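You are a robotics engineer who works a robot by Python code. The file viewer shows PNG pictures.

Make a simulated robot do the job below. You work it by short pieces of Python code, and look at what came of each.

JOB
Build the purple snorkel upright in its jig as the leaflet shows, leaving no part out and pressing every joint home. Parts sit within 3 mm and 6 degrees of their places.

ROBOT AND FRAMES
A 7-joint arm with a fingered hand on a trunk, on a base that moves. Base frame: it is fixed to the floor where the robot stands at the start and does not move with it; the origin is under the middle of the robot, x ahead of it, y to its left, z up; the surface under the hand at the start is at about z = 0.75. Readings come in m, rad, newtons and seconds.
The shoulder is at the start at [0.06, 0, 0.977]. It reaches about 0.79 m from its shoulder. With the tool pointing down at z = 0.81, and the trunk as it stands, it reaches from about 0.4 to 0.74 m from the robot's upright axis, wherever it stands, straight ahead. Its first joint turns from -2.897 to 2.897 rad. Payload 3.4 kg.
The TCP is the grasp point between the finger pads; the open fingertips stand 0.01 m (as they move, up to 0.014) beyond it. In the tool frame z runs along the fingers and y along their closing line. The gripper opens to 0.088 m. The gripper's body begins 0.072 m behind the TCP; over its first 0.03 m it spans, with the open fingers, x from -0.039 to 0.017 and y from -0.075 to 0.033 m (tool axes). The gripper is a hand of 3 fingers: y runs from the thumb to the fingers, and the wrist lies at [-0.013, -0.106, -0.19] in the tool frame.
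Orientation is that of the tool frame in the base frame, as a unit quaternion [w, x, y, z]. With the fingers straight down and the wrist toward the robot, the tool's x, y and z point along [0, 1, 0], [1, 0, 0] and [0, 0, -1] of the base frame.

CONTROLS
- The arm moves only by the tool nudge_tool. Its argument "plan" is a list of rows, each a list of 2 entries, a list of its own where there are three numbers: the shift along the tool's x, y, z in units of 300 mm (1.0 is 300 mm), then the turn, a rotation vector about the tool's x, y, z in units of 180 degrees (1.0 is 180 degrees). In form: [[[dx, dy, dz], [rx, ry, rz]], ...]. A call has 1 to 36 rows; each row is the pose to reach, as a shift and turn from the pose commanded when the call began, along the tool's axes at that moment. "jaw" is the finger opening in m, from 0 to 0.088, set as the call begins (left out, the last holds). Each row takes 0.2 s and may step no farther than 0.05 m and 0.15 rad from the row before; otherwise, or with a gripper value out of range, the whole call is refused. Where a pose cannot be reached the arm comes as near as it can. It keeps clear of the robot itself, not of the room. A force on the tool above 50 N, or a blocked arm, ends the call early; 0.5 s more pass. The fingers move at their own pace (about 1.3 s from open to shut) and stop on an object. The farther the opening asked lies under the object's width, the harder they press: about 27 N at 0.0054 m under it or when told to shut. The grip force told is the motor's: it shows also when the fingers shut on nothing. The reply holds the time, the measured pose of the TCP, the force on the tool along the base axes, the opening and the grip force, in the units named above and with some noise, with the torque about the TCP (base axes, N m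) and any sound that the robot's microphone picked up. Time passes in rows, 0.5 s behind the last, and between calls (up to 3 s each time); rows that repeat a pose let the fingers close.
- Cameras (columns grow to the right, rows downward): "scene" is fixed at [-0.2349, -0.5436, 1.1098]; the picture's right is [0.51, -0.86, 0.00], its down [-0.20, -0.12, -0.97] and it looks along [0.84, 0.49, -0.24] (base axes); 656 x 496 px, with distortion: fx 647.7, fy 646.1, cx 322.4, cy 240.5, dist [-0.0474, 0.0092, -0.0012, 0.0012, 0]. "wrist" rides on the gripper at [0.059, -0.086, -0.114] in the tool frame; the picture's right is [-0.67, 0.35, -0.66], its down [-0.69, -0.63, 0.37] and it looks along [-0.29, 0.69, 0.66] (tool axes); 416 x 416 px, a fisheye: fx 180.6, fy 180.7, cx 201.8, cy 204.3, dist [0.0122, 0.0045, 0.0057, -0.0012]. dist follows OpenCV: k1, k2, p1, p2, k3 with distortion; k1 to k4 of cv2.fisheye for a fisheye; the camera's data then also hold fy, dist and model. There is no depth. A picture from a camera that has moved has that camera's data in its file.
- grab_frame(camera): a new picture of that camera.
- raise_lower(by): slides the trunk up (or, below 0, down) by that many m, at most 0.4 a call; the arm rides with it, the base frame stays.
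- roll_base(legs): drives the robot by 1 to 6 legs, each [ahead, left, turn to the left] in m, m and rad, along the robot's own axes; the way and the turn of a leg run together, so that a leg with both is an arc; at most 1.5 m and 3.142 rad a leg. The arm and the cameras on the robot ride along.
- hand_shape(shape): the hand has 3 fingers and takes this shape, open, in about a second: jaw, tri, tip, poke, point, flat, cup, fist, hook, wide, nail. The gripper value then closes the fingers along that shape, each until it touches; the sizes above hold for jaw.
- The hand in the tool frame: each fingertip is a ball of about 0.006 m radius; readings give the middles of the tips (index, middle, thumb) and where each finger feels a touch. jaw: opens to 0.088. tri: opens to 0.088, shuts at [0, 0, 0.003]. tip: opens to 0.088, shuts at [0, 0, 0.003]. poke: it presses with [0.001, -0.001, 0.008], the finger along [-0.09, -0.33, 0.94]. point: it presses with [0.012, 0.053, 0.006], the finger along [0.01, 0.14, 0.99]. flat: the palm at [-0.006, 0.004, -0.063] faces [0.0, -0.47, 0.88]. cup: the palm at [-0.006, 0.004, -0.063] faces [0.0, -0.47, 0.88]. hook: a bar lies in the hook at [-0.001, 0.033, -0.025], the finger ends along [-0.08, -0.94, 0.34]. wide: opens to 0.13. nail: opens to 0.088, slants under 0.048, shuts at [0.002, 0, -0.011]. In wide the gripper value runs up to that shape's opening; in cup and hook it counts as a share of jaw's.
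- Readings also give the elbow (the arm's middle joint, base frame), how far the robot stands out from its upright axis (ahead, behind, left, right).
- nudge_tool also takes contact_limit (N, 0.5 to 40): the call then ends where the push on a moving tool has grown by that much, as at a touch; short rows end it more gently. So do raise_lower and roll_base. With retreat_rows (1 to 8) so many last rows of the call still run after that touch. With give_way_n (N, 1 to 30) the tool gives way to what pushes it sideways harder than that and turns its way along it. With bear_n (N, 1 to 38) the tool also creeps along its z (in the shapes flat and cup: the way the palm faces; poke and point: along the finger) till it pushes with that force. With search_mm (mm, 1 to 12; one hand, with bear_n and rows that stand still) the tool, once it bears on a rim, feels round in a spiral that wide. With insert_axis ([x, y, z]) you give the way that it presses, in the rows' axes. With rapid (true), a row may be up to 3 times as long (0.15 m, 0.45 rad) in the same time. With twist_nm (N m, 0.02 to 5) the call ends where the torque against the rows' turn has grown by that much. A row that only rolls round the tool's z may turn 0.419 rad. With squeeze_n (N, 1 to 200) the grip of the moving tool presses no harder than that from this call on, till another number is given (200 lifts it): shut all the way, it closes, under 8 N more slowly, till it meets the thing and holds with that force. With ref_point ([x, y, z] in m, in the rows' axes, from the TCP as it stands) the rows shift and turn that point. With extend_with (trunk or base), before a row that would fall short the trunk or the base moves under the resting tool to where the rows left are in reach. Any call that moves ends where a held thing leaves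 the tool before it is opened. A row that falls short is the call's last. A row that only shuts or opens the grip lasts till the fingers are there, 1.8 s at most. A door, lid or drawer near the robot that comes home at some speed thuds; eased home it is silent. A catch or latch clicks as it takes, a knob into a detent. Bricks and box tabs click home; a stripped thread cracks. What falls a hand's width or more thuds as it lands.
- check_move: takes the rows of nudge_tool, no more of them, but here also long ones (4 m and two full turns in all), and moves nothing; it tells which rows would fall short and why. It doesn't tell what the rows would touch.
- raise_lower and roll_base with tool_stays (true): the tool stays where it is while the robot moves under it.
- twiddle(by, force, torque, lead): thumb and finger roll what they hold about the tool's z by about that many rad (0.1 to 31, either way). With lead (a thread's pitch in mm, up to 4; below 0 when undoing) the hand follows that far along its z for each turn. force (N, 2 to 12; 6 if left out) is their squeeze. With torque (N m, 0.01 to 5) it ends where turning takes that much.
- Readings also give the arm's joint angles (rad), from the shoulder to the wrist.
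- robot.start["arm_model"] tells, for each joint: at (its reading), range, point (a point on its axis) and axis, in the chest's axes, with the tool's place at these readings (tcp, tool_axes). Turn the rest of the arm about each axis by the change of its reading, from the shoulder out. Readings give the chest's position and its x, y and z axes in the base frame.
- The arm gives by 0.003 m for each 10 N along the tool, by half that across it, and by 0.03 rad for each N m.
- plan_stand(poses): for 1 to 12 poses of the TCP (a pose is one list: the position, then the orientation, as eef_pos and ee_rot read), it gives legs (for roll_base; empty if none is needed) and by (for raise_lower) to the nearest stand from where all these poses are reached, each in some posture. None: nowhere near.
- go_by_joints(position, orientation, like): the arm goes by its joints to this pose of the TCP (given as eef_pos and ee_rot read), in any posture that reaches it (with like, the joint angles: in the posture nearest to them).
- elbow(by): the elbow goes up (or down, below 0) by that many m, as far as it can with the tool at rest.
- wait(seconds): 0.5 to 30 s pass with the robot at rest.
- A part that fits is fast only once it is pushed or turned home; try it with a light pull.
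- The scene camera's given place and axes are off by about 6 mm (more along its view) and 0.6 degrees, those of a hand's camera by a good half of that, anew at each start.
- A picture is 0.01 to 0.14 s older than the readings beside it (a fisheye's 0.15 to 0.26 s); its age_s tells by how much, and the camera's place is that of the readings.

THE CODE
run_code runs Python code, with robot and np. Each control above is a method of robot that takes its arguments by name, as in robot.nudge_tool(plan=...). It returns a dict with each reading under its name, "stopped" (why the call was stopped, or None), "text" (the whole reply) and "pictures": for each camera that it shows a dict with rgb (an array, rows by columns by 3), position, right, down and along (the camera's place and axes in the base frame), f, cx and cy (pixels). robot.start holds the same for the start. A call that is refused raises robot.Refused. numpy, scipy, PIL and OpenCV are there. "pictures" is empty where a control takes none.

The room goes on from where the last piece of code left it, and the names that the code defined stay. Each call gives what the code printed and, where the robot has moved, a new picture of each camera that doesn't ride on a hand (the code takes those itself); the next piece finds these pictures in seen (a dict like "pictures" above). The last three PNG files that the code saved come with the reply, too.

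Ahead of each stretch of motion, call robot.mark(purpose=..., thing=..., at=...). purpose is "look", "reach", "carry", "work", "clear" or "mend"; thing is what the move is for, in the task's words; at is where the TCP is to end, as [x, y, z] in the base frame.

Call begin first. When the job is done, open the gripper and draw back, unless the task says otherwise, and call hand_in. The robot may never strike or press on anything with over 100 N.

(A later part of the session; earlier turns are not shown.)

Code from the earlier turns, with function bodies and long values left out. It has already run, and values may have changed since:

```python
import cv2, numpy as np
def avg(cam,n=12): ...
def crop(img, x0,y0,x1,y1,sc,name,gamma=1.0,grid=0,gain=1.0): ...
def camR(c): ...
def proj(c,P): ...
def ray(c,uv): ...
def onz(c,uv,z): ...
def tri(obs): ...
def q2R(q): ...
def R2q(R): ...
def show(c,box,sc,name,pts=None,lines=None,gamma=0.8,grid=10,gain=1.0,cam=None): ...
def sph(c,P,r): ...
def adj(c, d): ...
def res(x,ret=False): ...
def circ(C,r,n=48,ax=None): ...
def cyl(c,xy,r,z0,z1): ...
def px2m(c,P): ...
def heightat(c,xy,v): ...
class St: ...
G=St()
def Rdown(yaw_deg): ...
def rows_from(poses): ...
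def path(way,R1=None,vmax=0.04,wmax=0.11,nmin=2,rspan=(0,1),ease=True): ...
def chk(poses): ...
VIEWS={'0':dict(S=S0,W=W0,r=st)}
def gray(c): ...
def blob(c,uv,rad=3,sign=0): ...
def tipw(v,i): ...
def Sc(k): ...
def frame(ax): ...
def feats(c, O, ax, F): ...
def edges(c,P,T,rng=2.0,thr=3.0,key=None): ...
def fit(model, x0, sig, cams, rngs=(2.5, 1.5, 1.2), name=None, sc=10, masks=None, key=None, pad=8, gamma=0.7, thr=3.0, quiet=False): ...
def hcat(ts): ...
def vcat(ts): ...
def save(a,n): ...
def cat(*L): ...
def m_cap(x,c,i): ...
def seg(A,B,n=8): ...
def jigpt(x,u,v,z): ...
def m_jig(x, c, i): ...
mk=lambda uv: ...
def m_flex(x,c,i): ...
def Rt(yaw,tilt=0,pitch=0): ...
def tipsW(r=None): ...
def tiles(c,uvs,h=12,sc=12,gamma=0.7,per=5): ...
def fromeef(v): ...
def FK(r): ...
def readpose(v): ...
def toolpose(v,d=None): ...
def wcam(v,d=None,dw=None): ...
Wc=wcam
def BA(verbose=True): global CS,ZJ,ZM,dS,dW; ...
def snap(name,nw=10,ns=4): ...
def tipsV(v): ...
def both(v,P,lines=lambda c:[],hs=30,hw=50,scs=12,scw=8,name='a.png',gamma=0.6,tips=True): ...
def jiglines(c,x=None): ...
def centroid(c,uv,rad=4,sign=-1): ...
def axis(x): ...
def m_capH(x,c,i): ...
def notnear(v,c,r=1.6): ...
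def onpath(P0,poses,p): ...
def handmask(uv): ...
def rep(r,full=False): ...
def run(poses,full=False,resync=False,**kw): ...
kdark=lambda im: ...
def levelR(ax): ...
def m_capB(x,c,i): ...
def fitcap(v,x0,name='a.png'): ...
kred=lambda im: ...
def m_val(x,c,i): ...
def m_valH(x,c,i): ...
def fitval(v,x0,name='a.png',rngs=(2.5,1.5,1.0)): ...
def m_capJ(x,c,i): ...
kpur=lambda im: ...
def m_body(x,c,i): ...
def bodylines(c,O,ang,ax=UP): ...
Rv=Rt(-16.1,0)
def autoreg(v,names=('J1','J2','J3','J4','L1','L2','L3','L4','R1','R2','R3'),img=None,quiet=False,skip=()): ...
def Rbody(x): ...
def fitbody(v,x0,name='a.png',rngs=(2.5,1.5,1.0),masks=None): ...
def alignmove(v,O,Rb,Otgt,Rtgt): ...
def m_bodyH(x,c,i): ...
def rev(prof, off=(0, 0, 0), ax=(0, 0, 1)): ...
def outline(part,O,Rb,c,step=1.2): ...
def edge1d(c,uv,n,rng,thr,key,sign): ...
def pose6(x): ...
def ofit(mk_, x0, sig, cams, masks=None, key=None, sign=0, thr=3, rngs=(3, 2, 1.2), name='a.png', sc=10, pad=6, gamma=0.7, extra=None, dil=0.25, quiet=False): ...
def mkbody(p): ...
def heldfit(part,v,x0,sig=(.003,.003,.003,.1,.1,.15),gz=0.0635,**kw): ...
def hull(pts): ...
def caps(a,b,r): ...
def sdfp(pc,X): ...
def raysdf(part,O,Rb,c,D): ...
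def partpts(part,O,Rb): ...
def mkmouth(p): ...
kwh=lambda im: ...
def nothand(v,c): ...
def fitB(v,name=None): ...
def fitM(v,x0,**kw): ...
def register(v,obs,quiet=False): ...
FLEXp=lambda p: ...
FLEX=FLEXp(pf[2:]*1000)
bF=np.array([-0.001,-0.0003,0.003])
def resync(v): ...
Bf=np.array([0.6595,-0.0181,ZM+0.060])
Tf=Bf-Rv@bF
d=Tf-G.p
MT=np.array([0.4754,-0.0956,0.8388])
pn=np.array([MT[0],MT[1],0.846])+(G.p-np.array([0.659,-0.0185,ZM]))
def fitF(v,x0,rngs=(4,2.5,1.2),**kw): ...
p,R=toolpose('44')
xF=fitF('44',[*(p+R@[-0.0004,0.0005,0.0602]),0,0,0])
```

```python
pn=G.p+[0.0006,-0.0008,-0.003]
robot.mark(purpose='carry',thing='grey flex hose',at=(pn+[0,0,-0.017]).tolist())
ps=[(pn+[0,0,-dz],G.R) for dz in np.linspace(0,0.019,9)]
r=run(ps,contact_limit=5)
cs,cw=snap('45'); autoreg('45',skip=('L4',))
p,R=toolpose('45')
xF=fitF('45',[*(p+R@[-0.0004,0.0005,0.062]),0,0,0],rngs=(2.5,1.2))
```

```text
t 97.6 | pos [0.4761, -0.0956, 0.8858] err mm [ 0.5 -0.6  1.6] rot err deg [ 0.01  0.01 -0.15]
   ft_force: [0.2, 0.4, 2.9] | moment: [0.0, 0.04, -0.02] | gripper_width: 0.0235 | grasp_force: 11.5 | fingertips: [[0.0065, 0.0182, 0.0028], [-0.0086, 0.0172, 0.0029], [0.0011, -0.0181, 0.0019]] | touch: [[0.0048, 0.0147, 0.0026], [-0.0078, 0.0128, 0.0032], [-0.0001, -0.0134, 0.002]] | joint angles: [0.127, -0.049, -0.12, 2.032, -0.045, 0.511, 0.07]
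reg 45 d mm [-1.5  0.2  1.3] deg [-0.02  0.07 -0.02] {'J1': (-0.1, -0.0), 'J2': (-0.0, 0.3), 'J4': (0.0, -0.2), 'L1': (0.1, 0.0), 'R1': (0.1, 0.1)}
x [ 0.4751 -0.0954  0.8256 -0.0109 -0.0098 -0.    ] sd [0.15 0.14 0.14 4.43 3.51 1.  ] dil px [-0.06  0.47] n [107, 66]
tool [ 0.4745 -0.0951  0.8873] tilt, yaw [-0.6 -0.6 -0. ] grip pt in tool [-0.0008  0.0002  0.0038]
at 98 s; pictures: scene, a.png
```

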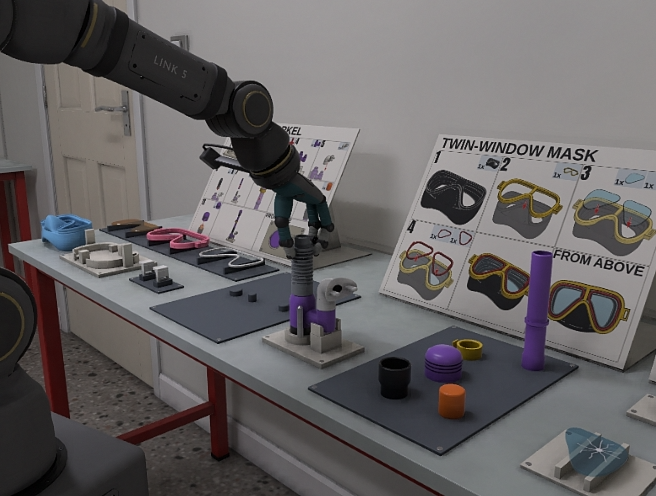

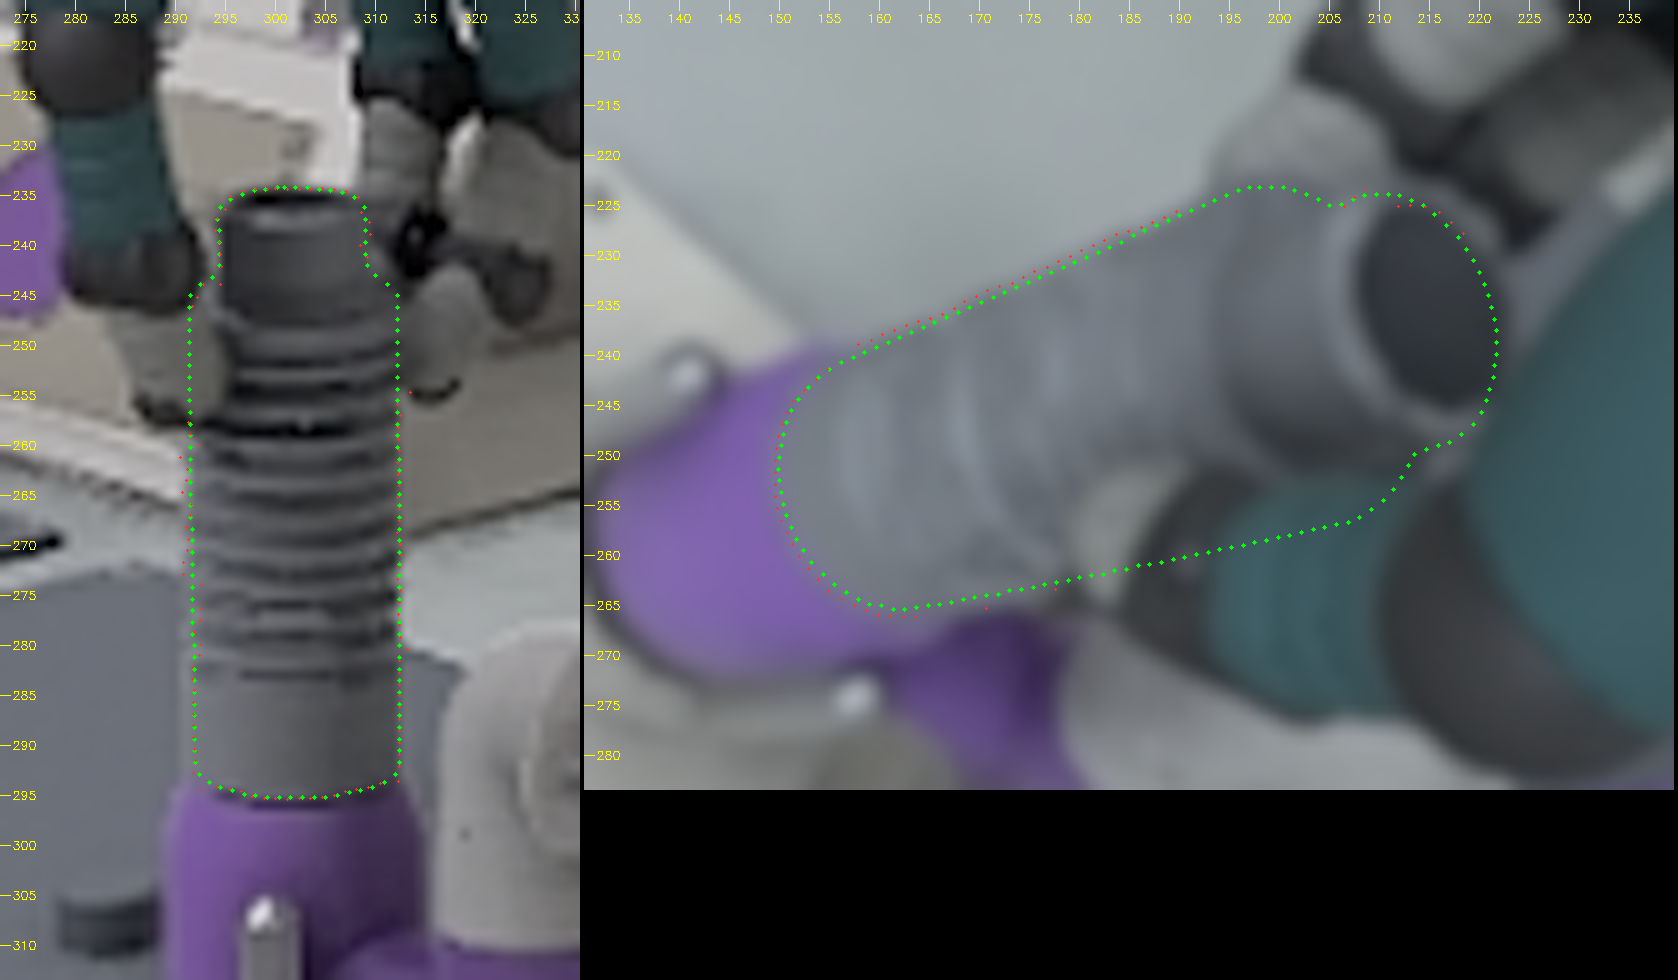

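```python
import inspect
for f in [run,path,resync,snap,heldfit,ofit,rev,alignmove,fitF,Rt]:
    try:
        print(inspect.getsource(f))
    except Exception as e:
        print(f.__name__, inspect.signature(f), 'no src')
print(G.p,G.R)
print([k for k in VIEWS.keys()])
```

```text
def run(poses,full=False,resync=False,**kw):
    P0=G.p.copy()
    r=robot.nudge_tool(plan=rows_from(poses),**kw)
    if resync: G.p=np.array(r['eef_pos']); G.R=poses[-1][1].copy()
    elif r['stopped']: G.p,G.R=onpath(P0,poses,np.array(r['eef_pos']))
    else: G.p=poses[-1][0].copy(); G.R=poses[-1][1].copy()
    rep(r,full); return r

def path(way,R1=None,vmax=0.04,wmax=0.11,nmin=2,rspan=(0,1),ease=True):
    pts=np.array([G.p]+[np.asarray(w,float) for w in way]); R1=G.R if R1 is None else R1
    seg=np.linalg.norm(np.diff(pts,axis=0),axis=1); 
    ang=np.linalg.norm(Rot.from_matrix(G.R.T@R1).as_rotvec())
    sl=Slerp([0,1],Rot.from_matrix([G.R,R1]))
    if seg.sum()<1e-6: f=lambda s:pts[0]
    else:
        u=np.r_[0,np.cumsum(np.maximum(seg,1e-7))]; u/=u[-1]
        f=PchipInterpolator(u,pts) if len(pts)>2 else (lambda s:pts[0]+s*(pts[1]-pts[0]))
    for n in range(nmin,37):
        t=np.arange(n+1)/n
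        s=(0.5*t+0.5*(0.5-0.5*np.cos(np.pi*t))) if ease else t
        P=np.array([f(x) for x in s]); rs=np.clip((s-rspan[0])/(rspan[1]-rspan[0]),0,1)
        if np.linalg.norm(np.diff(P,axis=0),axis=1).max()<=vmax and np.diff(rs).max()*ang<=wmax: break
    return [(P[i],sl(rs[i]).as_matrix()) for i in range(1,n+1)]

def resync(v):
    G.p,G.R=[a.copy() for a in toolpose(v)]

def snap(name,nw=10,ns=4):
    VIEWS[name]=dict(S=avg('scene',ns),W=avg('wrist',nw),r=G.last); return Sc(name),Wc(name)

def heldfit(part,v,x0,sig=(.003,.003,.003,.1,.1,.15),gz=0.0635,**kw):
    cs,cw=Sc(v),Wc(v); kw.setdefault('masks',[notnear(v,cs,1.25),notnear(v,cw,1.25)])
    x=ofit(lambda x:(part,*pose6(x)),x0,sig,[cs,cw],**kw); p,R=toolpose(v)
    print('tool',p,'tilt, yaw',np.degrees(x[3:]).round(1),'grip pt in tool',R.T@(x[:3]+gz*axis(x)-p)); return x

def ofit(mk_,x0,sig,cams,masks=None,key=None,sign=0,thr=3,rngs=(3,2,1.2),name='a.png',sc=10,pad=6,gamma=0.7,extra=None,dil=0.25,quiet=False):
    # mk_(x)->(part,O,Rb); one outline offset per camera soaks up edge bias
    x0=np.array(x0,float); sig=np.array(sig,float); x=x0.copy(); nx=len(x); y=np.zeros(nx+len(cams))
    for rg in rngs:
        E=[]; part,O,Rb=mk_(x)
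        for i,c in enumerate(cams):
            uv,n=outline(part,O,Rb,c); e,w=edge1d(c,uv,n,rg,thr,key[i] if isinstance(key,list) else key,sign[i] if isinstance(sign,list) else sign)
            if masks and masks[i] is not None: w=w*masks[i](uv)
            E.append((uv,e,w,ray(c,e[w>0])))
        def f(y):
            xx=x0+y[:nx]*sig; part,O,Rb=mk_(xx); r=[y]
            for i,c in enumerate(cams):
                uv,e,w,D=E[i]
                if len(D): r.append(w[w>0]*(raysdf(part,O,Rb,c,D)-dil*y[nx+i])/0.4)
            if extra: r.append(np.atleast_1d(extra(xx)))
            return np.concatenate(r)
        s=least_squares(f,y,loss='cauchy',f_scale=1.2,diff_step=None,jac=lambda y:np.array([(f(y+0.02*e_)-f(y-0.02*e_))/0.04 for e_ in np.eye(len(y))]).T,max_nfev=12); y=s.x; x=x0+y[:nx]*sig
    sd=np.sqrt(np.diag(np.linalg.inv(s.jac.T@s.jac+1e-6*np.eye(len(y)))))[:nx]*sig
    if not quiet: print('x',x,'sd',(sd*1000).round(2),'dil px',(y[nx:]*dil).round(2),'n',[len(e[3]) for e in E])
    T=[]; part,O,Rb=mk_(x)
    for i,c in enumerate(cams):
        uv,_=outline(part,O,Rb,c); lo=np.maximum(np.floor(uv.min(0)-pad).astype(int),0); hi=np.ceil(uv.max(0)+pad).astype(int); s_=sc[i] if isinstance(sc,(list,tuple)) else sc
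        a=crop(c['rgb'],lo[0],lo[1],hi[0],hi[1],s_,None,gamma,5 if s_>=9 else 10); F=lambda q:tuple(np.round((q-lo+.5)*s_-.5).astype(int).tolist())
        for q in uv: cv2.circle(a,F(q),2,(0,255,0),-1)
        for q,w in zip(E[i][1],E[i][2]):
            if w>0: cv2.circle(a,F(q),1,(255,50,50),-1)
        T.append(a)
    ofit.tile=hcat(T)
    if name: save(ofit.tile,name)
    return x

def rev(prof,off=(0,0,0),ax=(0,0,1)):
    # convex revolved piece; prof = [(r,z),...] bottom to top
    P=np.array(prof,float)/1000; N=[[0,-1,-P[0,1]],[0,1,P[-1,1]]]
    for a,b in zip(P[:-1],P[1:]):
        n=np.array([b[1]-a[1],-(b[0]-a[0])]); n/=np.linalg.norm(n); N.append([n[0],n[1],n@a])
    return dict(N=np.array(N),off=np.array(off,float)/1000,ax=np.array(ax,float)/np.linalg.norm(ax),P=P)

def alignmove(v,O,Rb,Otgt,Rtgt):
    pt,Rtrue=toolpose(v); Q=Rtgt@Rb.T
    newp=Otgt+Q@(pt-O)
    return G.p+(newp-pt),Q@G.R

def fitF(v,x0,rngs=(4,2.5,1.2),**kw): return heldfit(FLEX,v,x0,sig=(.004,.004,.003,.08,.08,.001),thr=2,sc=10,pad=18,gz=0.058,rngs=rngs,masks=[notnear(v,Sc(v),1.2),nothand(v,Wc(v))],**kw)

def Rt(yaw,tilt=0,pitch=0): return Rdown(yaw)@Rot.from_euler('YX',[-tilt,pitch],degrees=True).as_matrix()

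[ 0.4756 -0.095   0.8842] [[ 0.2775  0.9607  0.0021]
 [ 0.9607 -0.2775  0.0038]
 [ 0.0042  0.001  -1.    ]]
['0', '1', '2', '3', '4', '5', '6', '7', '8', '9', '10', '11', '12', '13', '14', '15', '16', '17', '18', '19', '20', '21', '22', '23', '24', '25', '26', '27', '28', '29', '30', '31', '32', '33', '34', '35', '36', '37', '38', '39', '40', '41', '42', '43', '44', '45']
at 98 s; pictures: none, as the robot has not moved
```

```python
robot.mark(purpose='work',thing='grey flex hose',at=[0.4748,-0.0951,0.884])
p0=G.p.copy()
poses=[(p0+np.array([0,0,-0.0013*(i+1)]),G.R) for i in range(8)]
r=run(poses,full=True,contact_limit=17,squeeze_n=17)
snap('46'); print(toolpose('46')[0])
both('46',np.array([0.4753,-0.0955,0.86]),[],hs=45,hw=70)
```

```text
t: 99.5
eef_pos: [0.4757, -0.0954, 0.8839]
ee_rot: [0.002, 0.8, 0.6, 0.007]
ft_force: [0.1, 2.0, 17.2]
moment: [0.01, -0.01, 0.03]
gripper_width: 0.0225
grasp_force: 17.2
shape: jaw
fingertips: [[0.0045, 0.016, 0.0032], [-0.0099, 0.0158, 0.0025], [0.0011, -0.0181, 0.0019]]
touch: [[0.0059, 0.0141, 0.0027], [-0.0086, 0.0125, 0.0032], [0.0003, -0.0139, 0.0022]]
joint angles: [0.127, -0.044, -0.12, 2.042, -0.042, 0.489, 0.066]
elbow: [0.0822, -0.0056, 1.1686]
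joints allow a turn about the tool's z of: [0.0, 0.0]
trunk travel left (down, up): [-0.38, 0.21]
robot x, y, heading: [-0.0003, 0.0029, 0.004]
stands out: [0.521, 0.245, 0.241, 0.237]
chest position: [-0.0012, 0.0001, 0.9074]
chest axes: [[1.0, 0.0, 0.0016], [0.0, 1.0, -0.001], [-0.0016, 0.001, 1.0]]
heard: snap
[ 0.4754 -0.0951  0.8832]
Traceback (most recent call last):
  File "code81", line 6, in <module>
    both('46',np.array([0.4753,-0.0955,0.86]),[],hs=45,hw=70)
    ~~~~^^^^^^^^^^^^^^^^^^^^^^^^^^^^^^^^^^^^^^^^^^^^^^^^^^^^^
  File "code20", line 13, in both
    u=proj(c,P)[0]; T.append(show(c,(u[0]-h,u[1]-h,u[0]+h,u[1]+h),sc,None,None,([(sph(c,t,0.006),(255,255,0)) for t in tp] if tips else [])+lines(c),gamma=gamma))
                                                                                                                                            ~~~~~^^^
TypeError: 'list' object is not callable
at 100 s; pictures: scene
```

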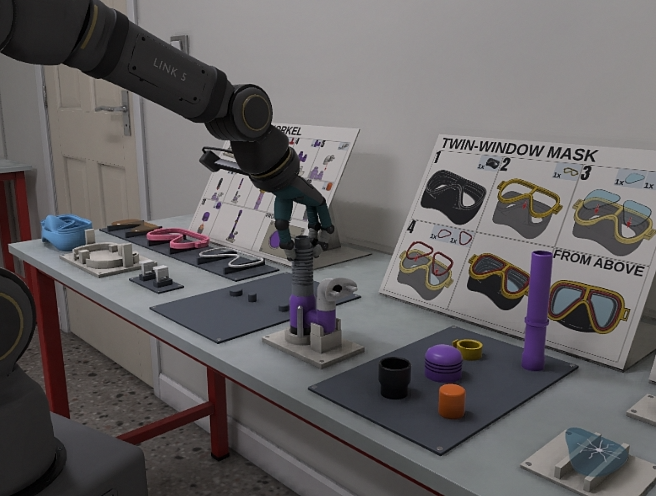

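```python
c=Sc('46'); show(c,(360,235,590,440),5,'a.png',gamma=0.7)
```

```text
at 100 s; pictures: a.png
```

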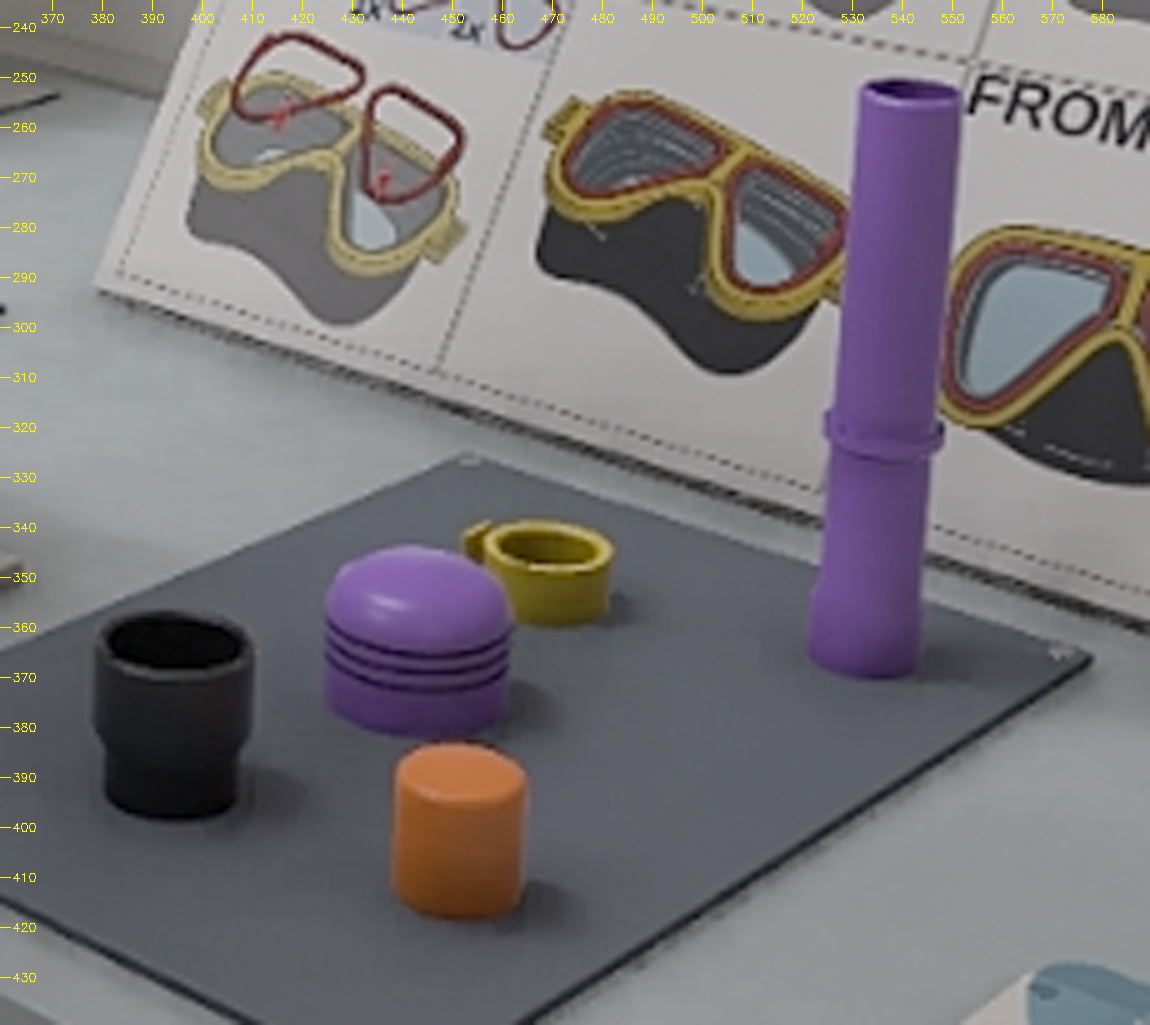

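```python
T=[]
for v in ['0','1','5','28','44','46']:
    c=Wc(v); u=proj(c,np.array([0.55,-0.39,0.83]))[0]; print(v,u,c['position'])
    T.append(show(c,(u[0]-45,u[1]-45,u[0]+45,u[1]+45),5,None,lines=cyl(c,(0.55,-0.39),0.012,ZM,ZM+0.16),gamma=0.7))
save(vcat([hcat(T[:3]),hcat(T[3:])]),'a.png')
c=Wc('24'); save(cv2.resize(np.clip(np.asarray(c['rgb'],float),0,255).astype(np.uint8),None,fx=3,fy=3,interpolation=cv2.INTER_CUBIC),'b.png')
```

```text
0 [198.5884 221.6428] [ 0.2296 -0.2167  1.1908]
1 [277.4056 268.3037] [ 0.4188 -0.0111  1.0205]
5 [266.6253 263.5327] [0.4245 0.0187 0.9208]
28 [284.188  264.2794] [ 0.4133 -0.0082  1.003 ]
44 [278.3371 264.7736] [ 0.4129 -0.015   1.0171]
46 [287.2019 263.3509] [ 0.4127 -0.0156  0.9924]
at 100 s; pictures: a.png, b.png
```

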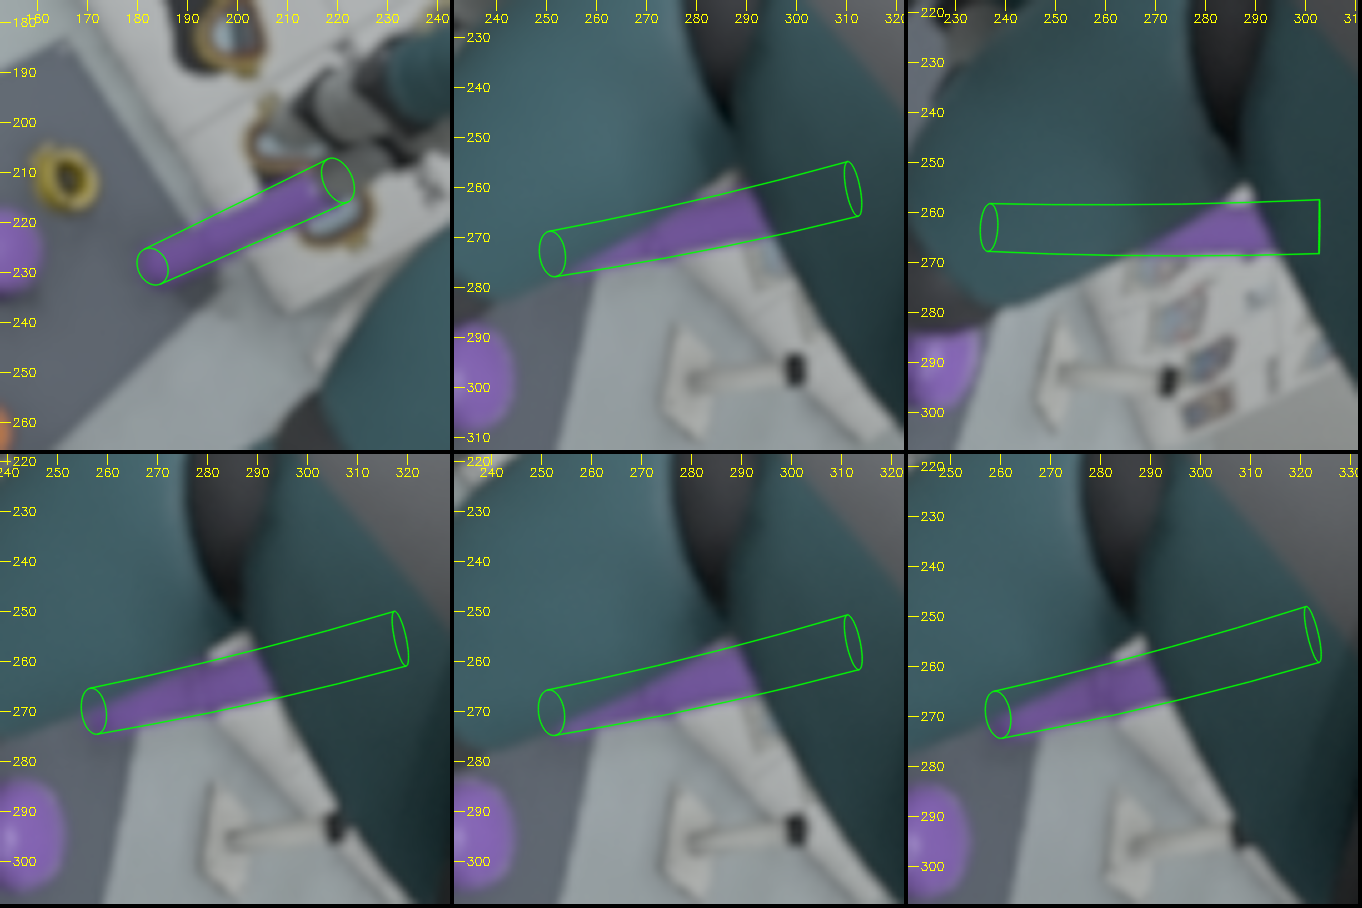

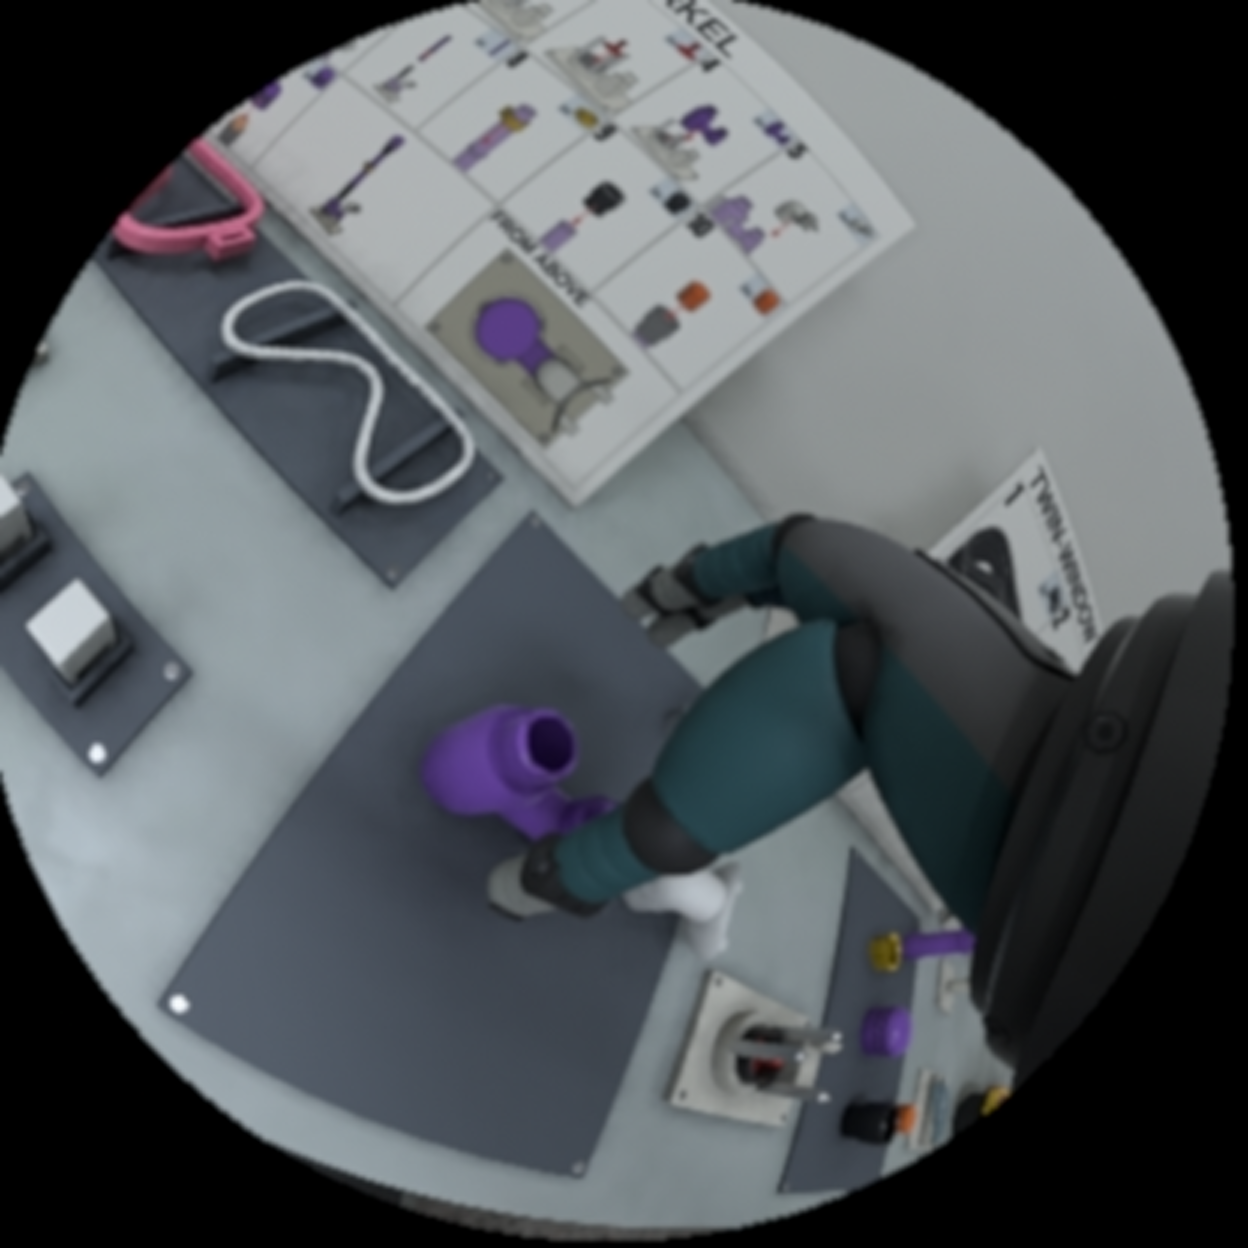

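```python
def mkT(rt=12,H=158,rs=13.6,hs=19,rc=14.2,zc=62,hc=3):
    return [rev([(rt,0),(rt,H)]),rev([(rs,0),(rs,hs),(rt,hs+4)]),rev([(rc,zc-hc),(rc,zc)])]
I3=np.eye(3)
cs=Sc('46')
x=ofit(lambda x:(mkT(*(x[2:]*1000)),np.array([x[0],x[1],ZM]),I3),[0.55,-0.39,.012,.158,.0136,.019,.0142,.062,.003],[.004,.004,.001,.004,.001,.002,.001,.003,.001],[cs,Wc('0'),Wc('46'),Wc('28')],key=kpur,sign=1,thr=3,sc=[8,10,8,8],rngs=(3,2,1.2))
xT=x
```

```text
x [ 0.5508 -0.3925  0.0119  0.158   0.0135  0.0163  0.0139  0.0641  0.0046] sd [0.14 0.05 0.21 4.   0.28 0.92 0.3  0.79 1.11] dil px [ 0.21 -0.18 -0.24 -0.28] n [207, 69, 46, 53]
at 100 s; pictures: none, as the robot has not moved
```

View /workdir/runs/start0/a.png

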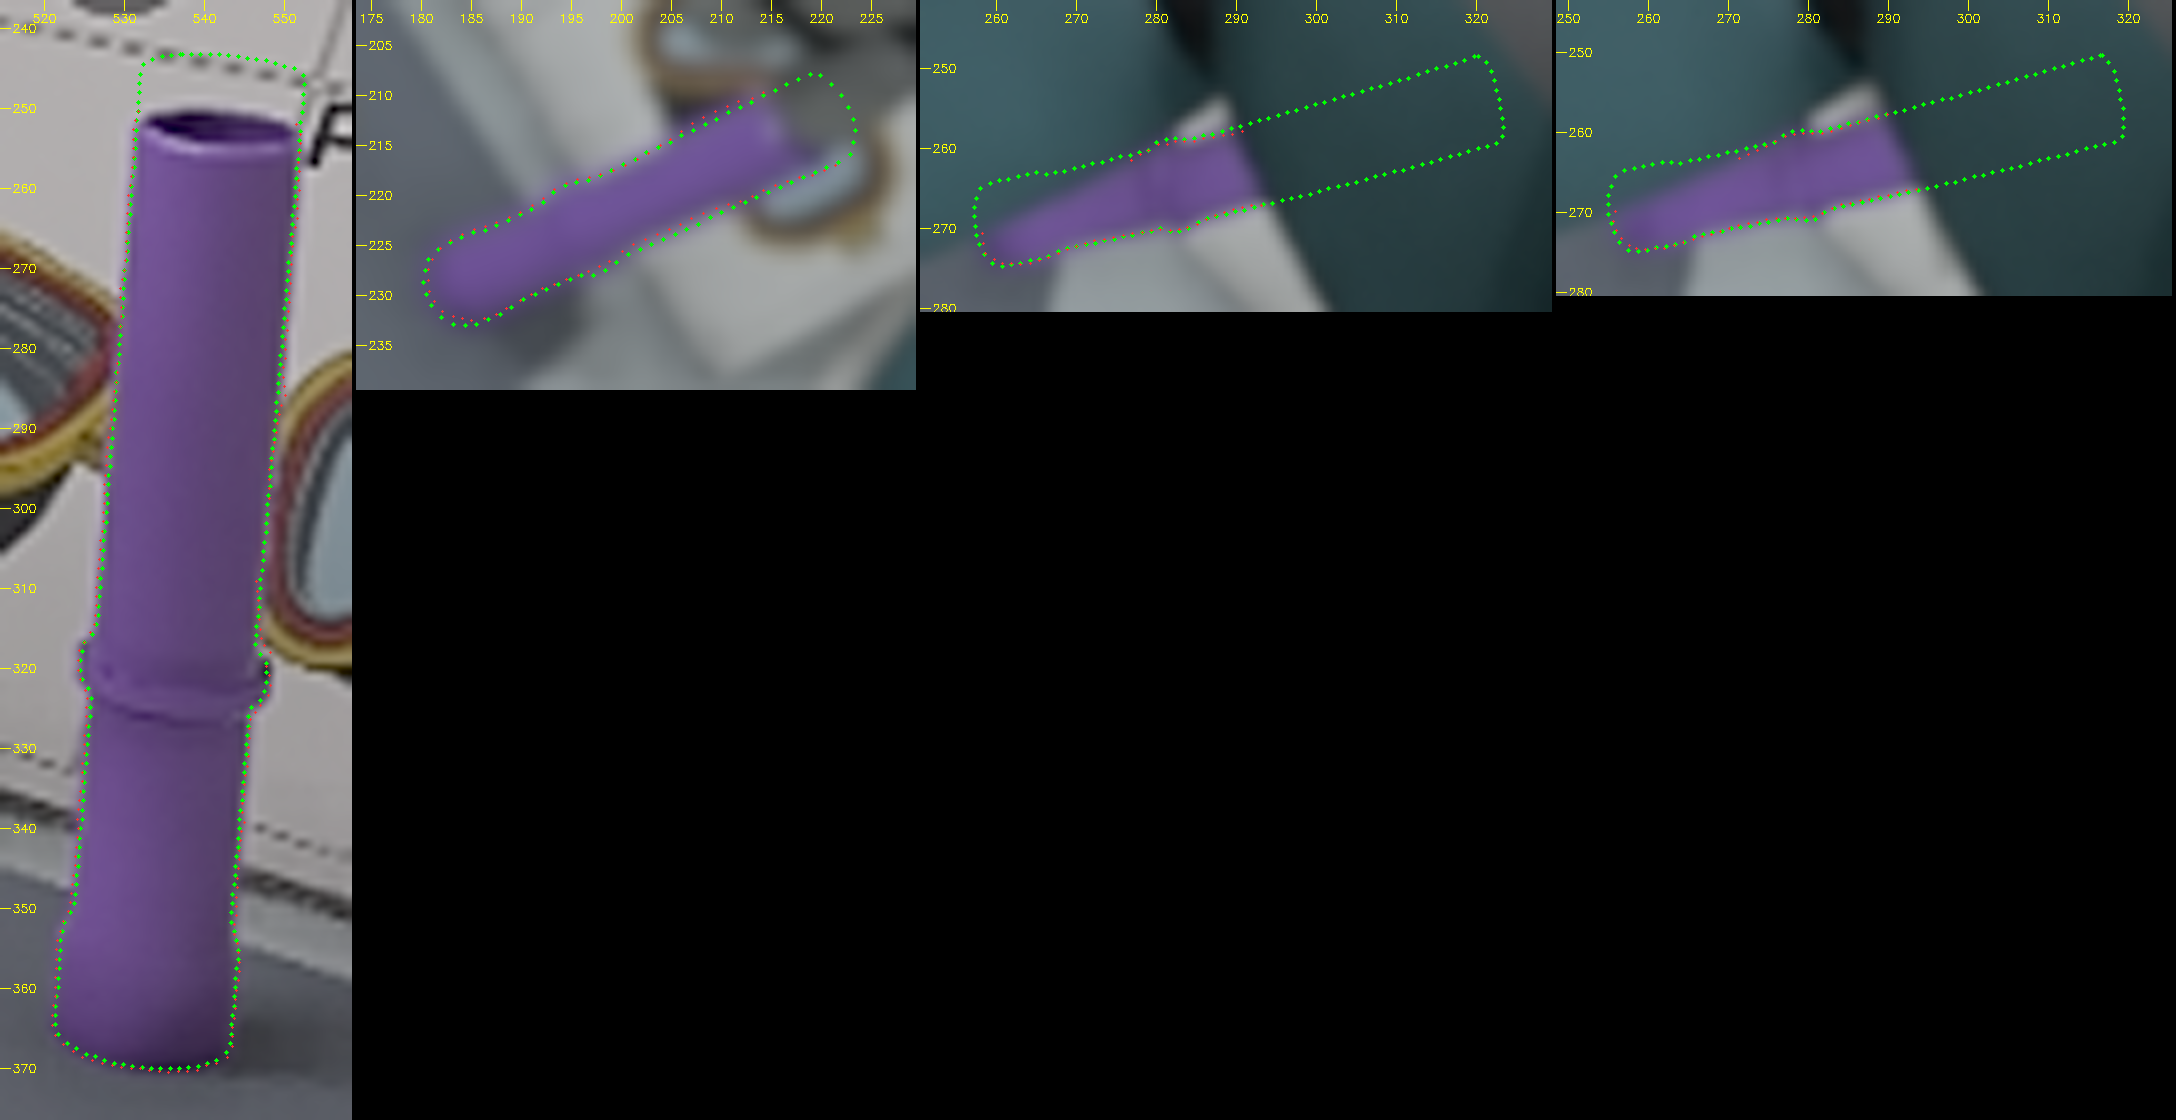

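```python
x=ofit(lambda x:(mkT(*(x[2:]*1000)),np.array([x[0],x[1],ZM]),I3),[0.5508,-0.3925,.012,.150,.0135,.016,.014,.064,.004],[.004,.004,.001,.004,.001,.002,.001,.003,.001],[cs,Wc('46'),Wc('28')],key=[None,kpur,kpur],sign=[0,1,1],thr=3,sc=[8,8,8],rngs=(2,1.2),name=None)
xT=x; t1=ofit.tile
T=[]
for v in ['0','1','5','28','44','46']:
    c=Wc(v); u=proj(c,np.array([0.46,-0.31,0.77]))[0]
    T.append(show(c,(u[0]-45,u[1]-50,u[0]+45,u[1]+50),6,None,gamma=0.7))
save(vcat([hcat(T[:3]),hcat(T[3:])]),'a.png')
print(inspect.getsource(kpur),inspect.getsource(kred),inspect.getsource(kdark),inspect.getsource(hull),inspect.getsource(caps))
```

```text
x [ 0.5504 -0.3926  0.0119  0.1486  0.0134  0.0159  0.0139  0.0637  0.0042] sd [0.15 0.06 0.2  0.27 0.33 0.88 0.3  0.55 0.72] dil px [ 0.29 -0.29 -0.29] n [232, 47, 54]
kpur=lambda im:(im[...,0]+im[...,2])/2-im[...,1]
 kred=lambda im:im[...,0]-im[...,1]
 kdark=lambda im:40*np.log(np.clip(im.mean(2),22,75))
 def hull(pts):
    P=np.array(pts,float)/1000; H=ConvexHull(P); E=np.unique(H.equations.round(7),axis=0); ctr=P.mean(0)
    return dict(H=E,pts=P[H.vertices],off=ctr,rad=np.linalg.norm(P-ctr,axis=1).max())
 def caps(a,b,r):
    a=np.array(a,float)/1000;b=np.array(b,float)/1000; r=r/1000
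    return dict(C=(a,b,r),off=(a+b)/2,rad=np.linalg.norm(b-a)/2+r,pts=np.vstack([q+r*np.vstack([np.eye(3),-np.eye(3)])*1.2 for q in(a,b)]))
at 100 s; pictures: a.png
```

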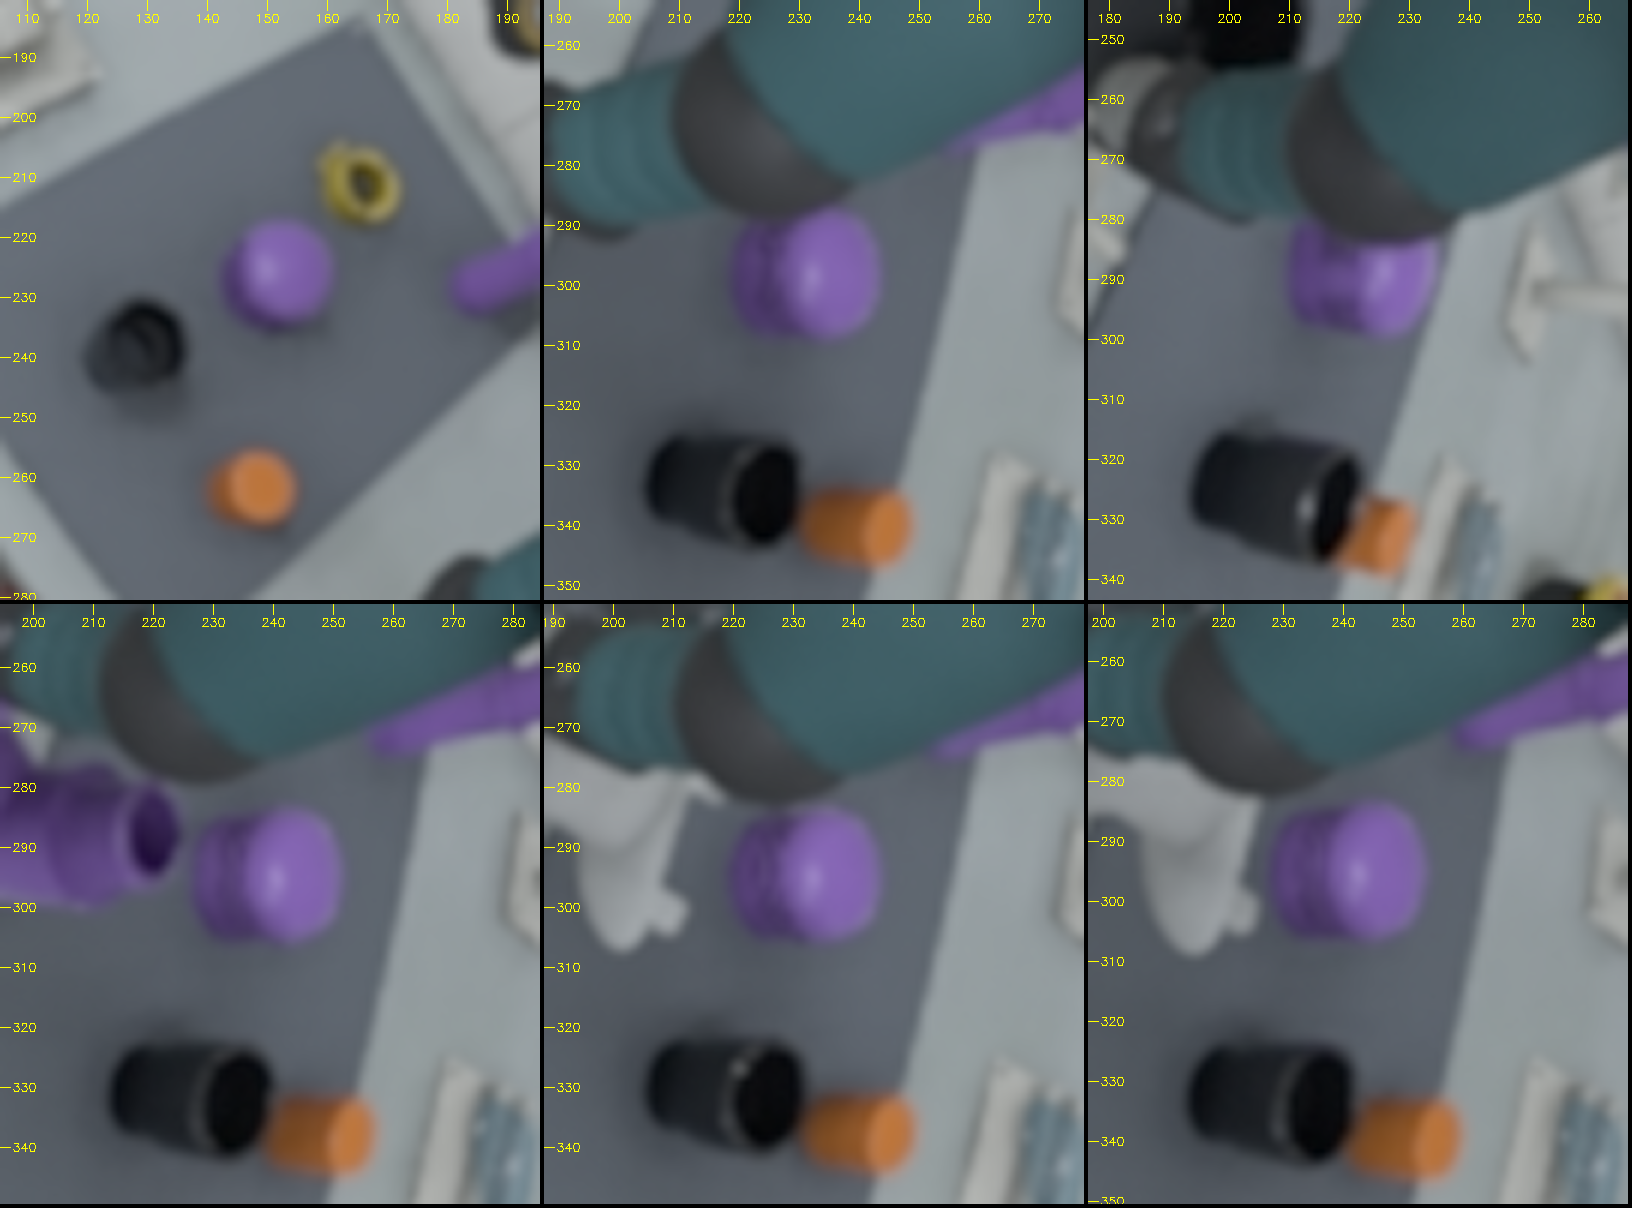

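```python
TUBE=mkT(12,149,13.5,16,14,64,4)
TP=np.array([0.5505,-0.3926,ZM])
resync('46')
robot.mark(purpose='clear',thing='grey flex hose',at=[0.4753,-0.0955,0.925])
p0=G.p.copy()
r=run([(p0+[0,0,0.002],Rv),(p0+[0,0,0.003],Rv)],jaw=0.038)
robot.mark(purpose='reach',thing='purple tube',at=[TP[0],TP[1],0.921])
poses=path([[0.4753,-0.0955,0.905],[0.477,-0.100,0.928],[0.51,-0.24,0.945],[0.548,-0.385,0.932],[TP[0],TP[1],0.921]],Rv,vmax=0.035)
chk(poses)
r=run(poses,full=True)
snap('47'); autoreg('47',skip=('L4',))
both('47',TP+[0,0,0.12],lambda c:cyl(c,TP,0.012,ZM,ZM+0.149),hs=45,hw=60,scs=9,scw=7)
```

```text
t 100.6 | pos [0.4752, -0.0962, 0.8786] err mm [-0.2 -1.1 -7.6] rot err deg [-0.16  0.6  -0.16]
   ft_force: [-0.3, 0.4, 0.7] | moment: [0.0, 0.0, 0.0] | gripper_width: 0.0366 | grasp_force: 0.1 | fingertips: [[0.0049, 0.0252, 0.0029], [-0.0097, 0.0237, 0.0025], [0.0007, -0.0251, 0.0023]] | joint angles: [0.127, -0.033, -0.117, 2.037, -0.065, 0.504, 0.082]
every row is in reach
fingertips at the last pose, as now bent (base frame): [[0.575, -0.396, 0.909], [0.57, -0.41, 0.909], [0.526, -0.385, 0.911]]
t: 104.5
eef_pos: [0.5487, -0.3929, 0.9138]
ee_rot: [-0.002, 0.799, 0.601, -0.004]
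ft_force: [0.8, -0.7, 0.1]
moment: [-0.02, -0.01, 0.02]
gripper_width: 0.0386
grasp_force: 0.1
shape: jaw
fingertips: [[0.0059, 0.0254, 0.0036], [-0.0094, 0.0253, 0.0037], [0.0001, -0.0263, 0.0017]]
joint angles: [0.717, 1.0, -0.225, 0.414, 0.513, 1.185, -0.564]
elbow: [0.2342, -0.1619, 1.0211]
joints allow a turn about the tool's z of: [1.047, 0.0]
trunk travel left (down, up): [-0.38, 0.21]
robot x, y, heading: [-0.0003, 0.0029, 0.004]
stands out: [0.602, 0.245, 0.239, 0.437]
chest position: [-0.0002, 0.0003, 0.9069]
chest axes: [[1.0, 0.0, 0.0001], [0.0, 1.0, 0.0002], [-0.0001, -0.0002, 1.0]]
reg 47 FAILED ['R3']
at 104 s; pictures: scene, a.png
```

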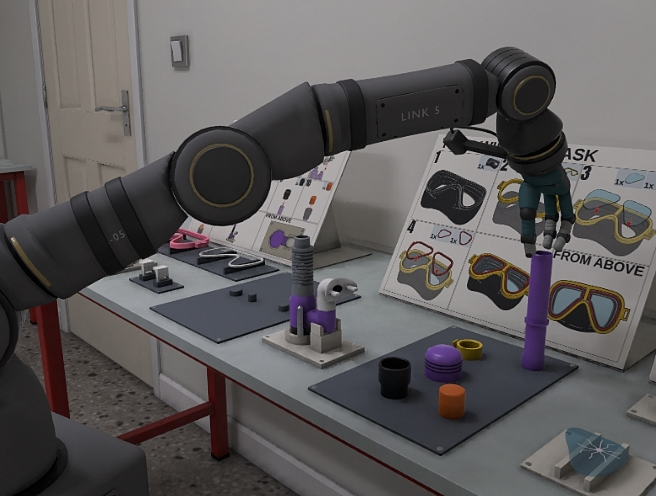

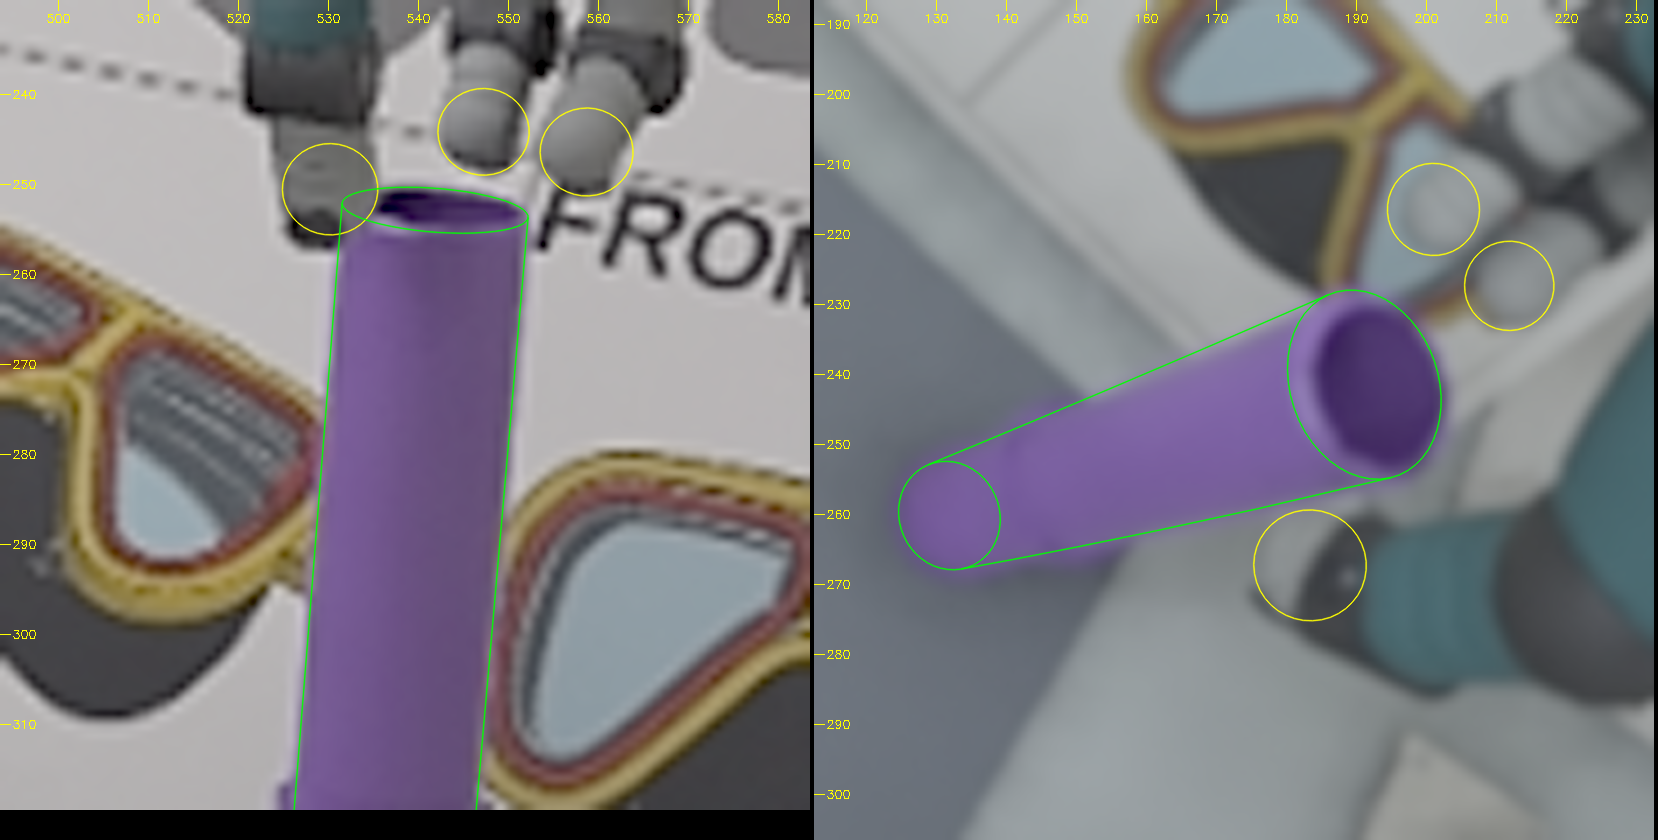

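```python
resync('47'); print(G.p)
def fitT(v,x0,gz=0.118,rngs=(3,2,1.2),sig=(.003,.003,.002,.05,.05,.001),**kw):
    return heldfit(TUBE,v,x0,sig=sig,thr=3,sc=[6,8],pad=12,gz=gz,rngs=rngs,key=kpur,sign=1,masks=[notnear(v,Sc(v),1.3),nothand(v,Wc(v))],**kw)
x=fitT('47',[*TP,0,0,0],gz=0.149)
```

```text
[ 0.5486 -0.392   0.913 ]
x [ 0.5501 -0.3926  0.7552 -0.0014 -0.0015  0.    ] sd [0.19 0.09 0.21 1.98 1.   1.  ] dil px [0.17 0.06] n [212, 128]
tool [ 0.5486 -0.392   0.913 ] tilt, yaw [-0.1 -0.1  0. ] grip pt in tool [-0.0004  0.0016  0.0088]
at 104 s; pictures: a.png
```

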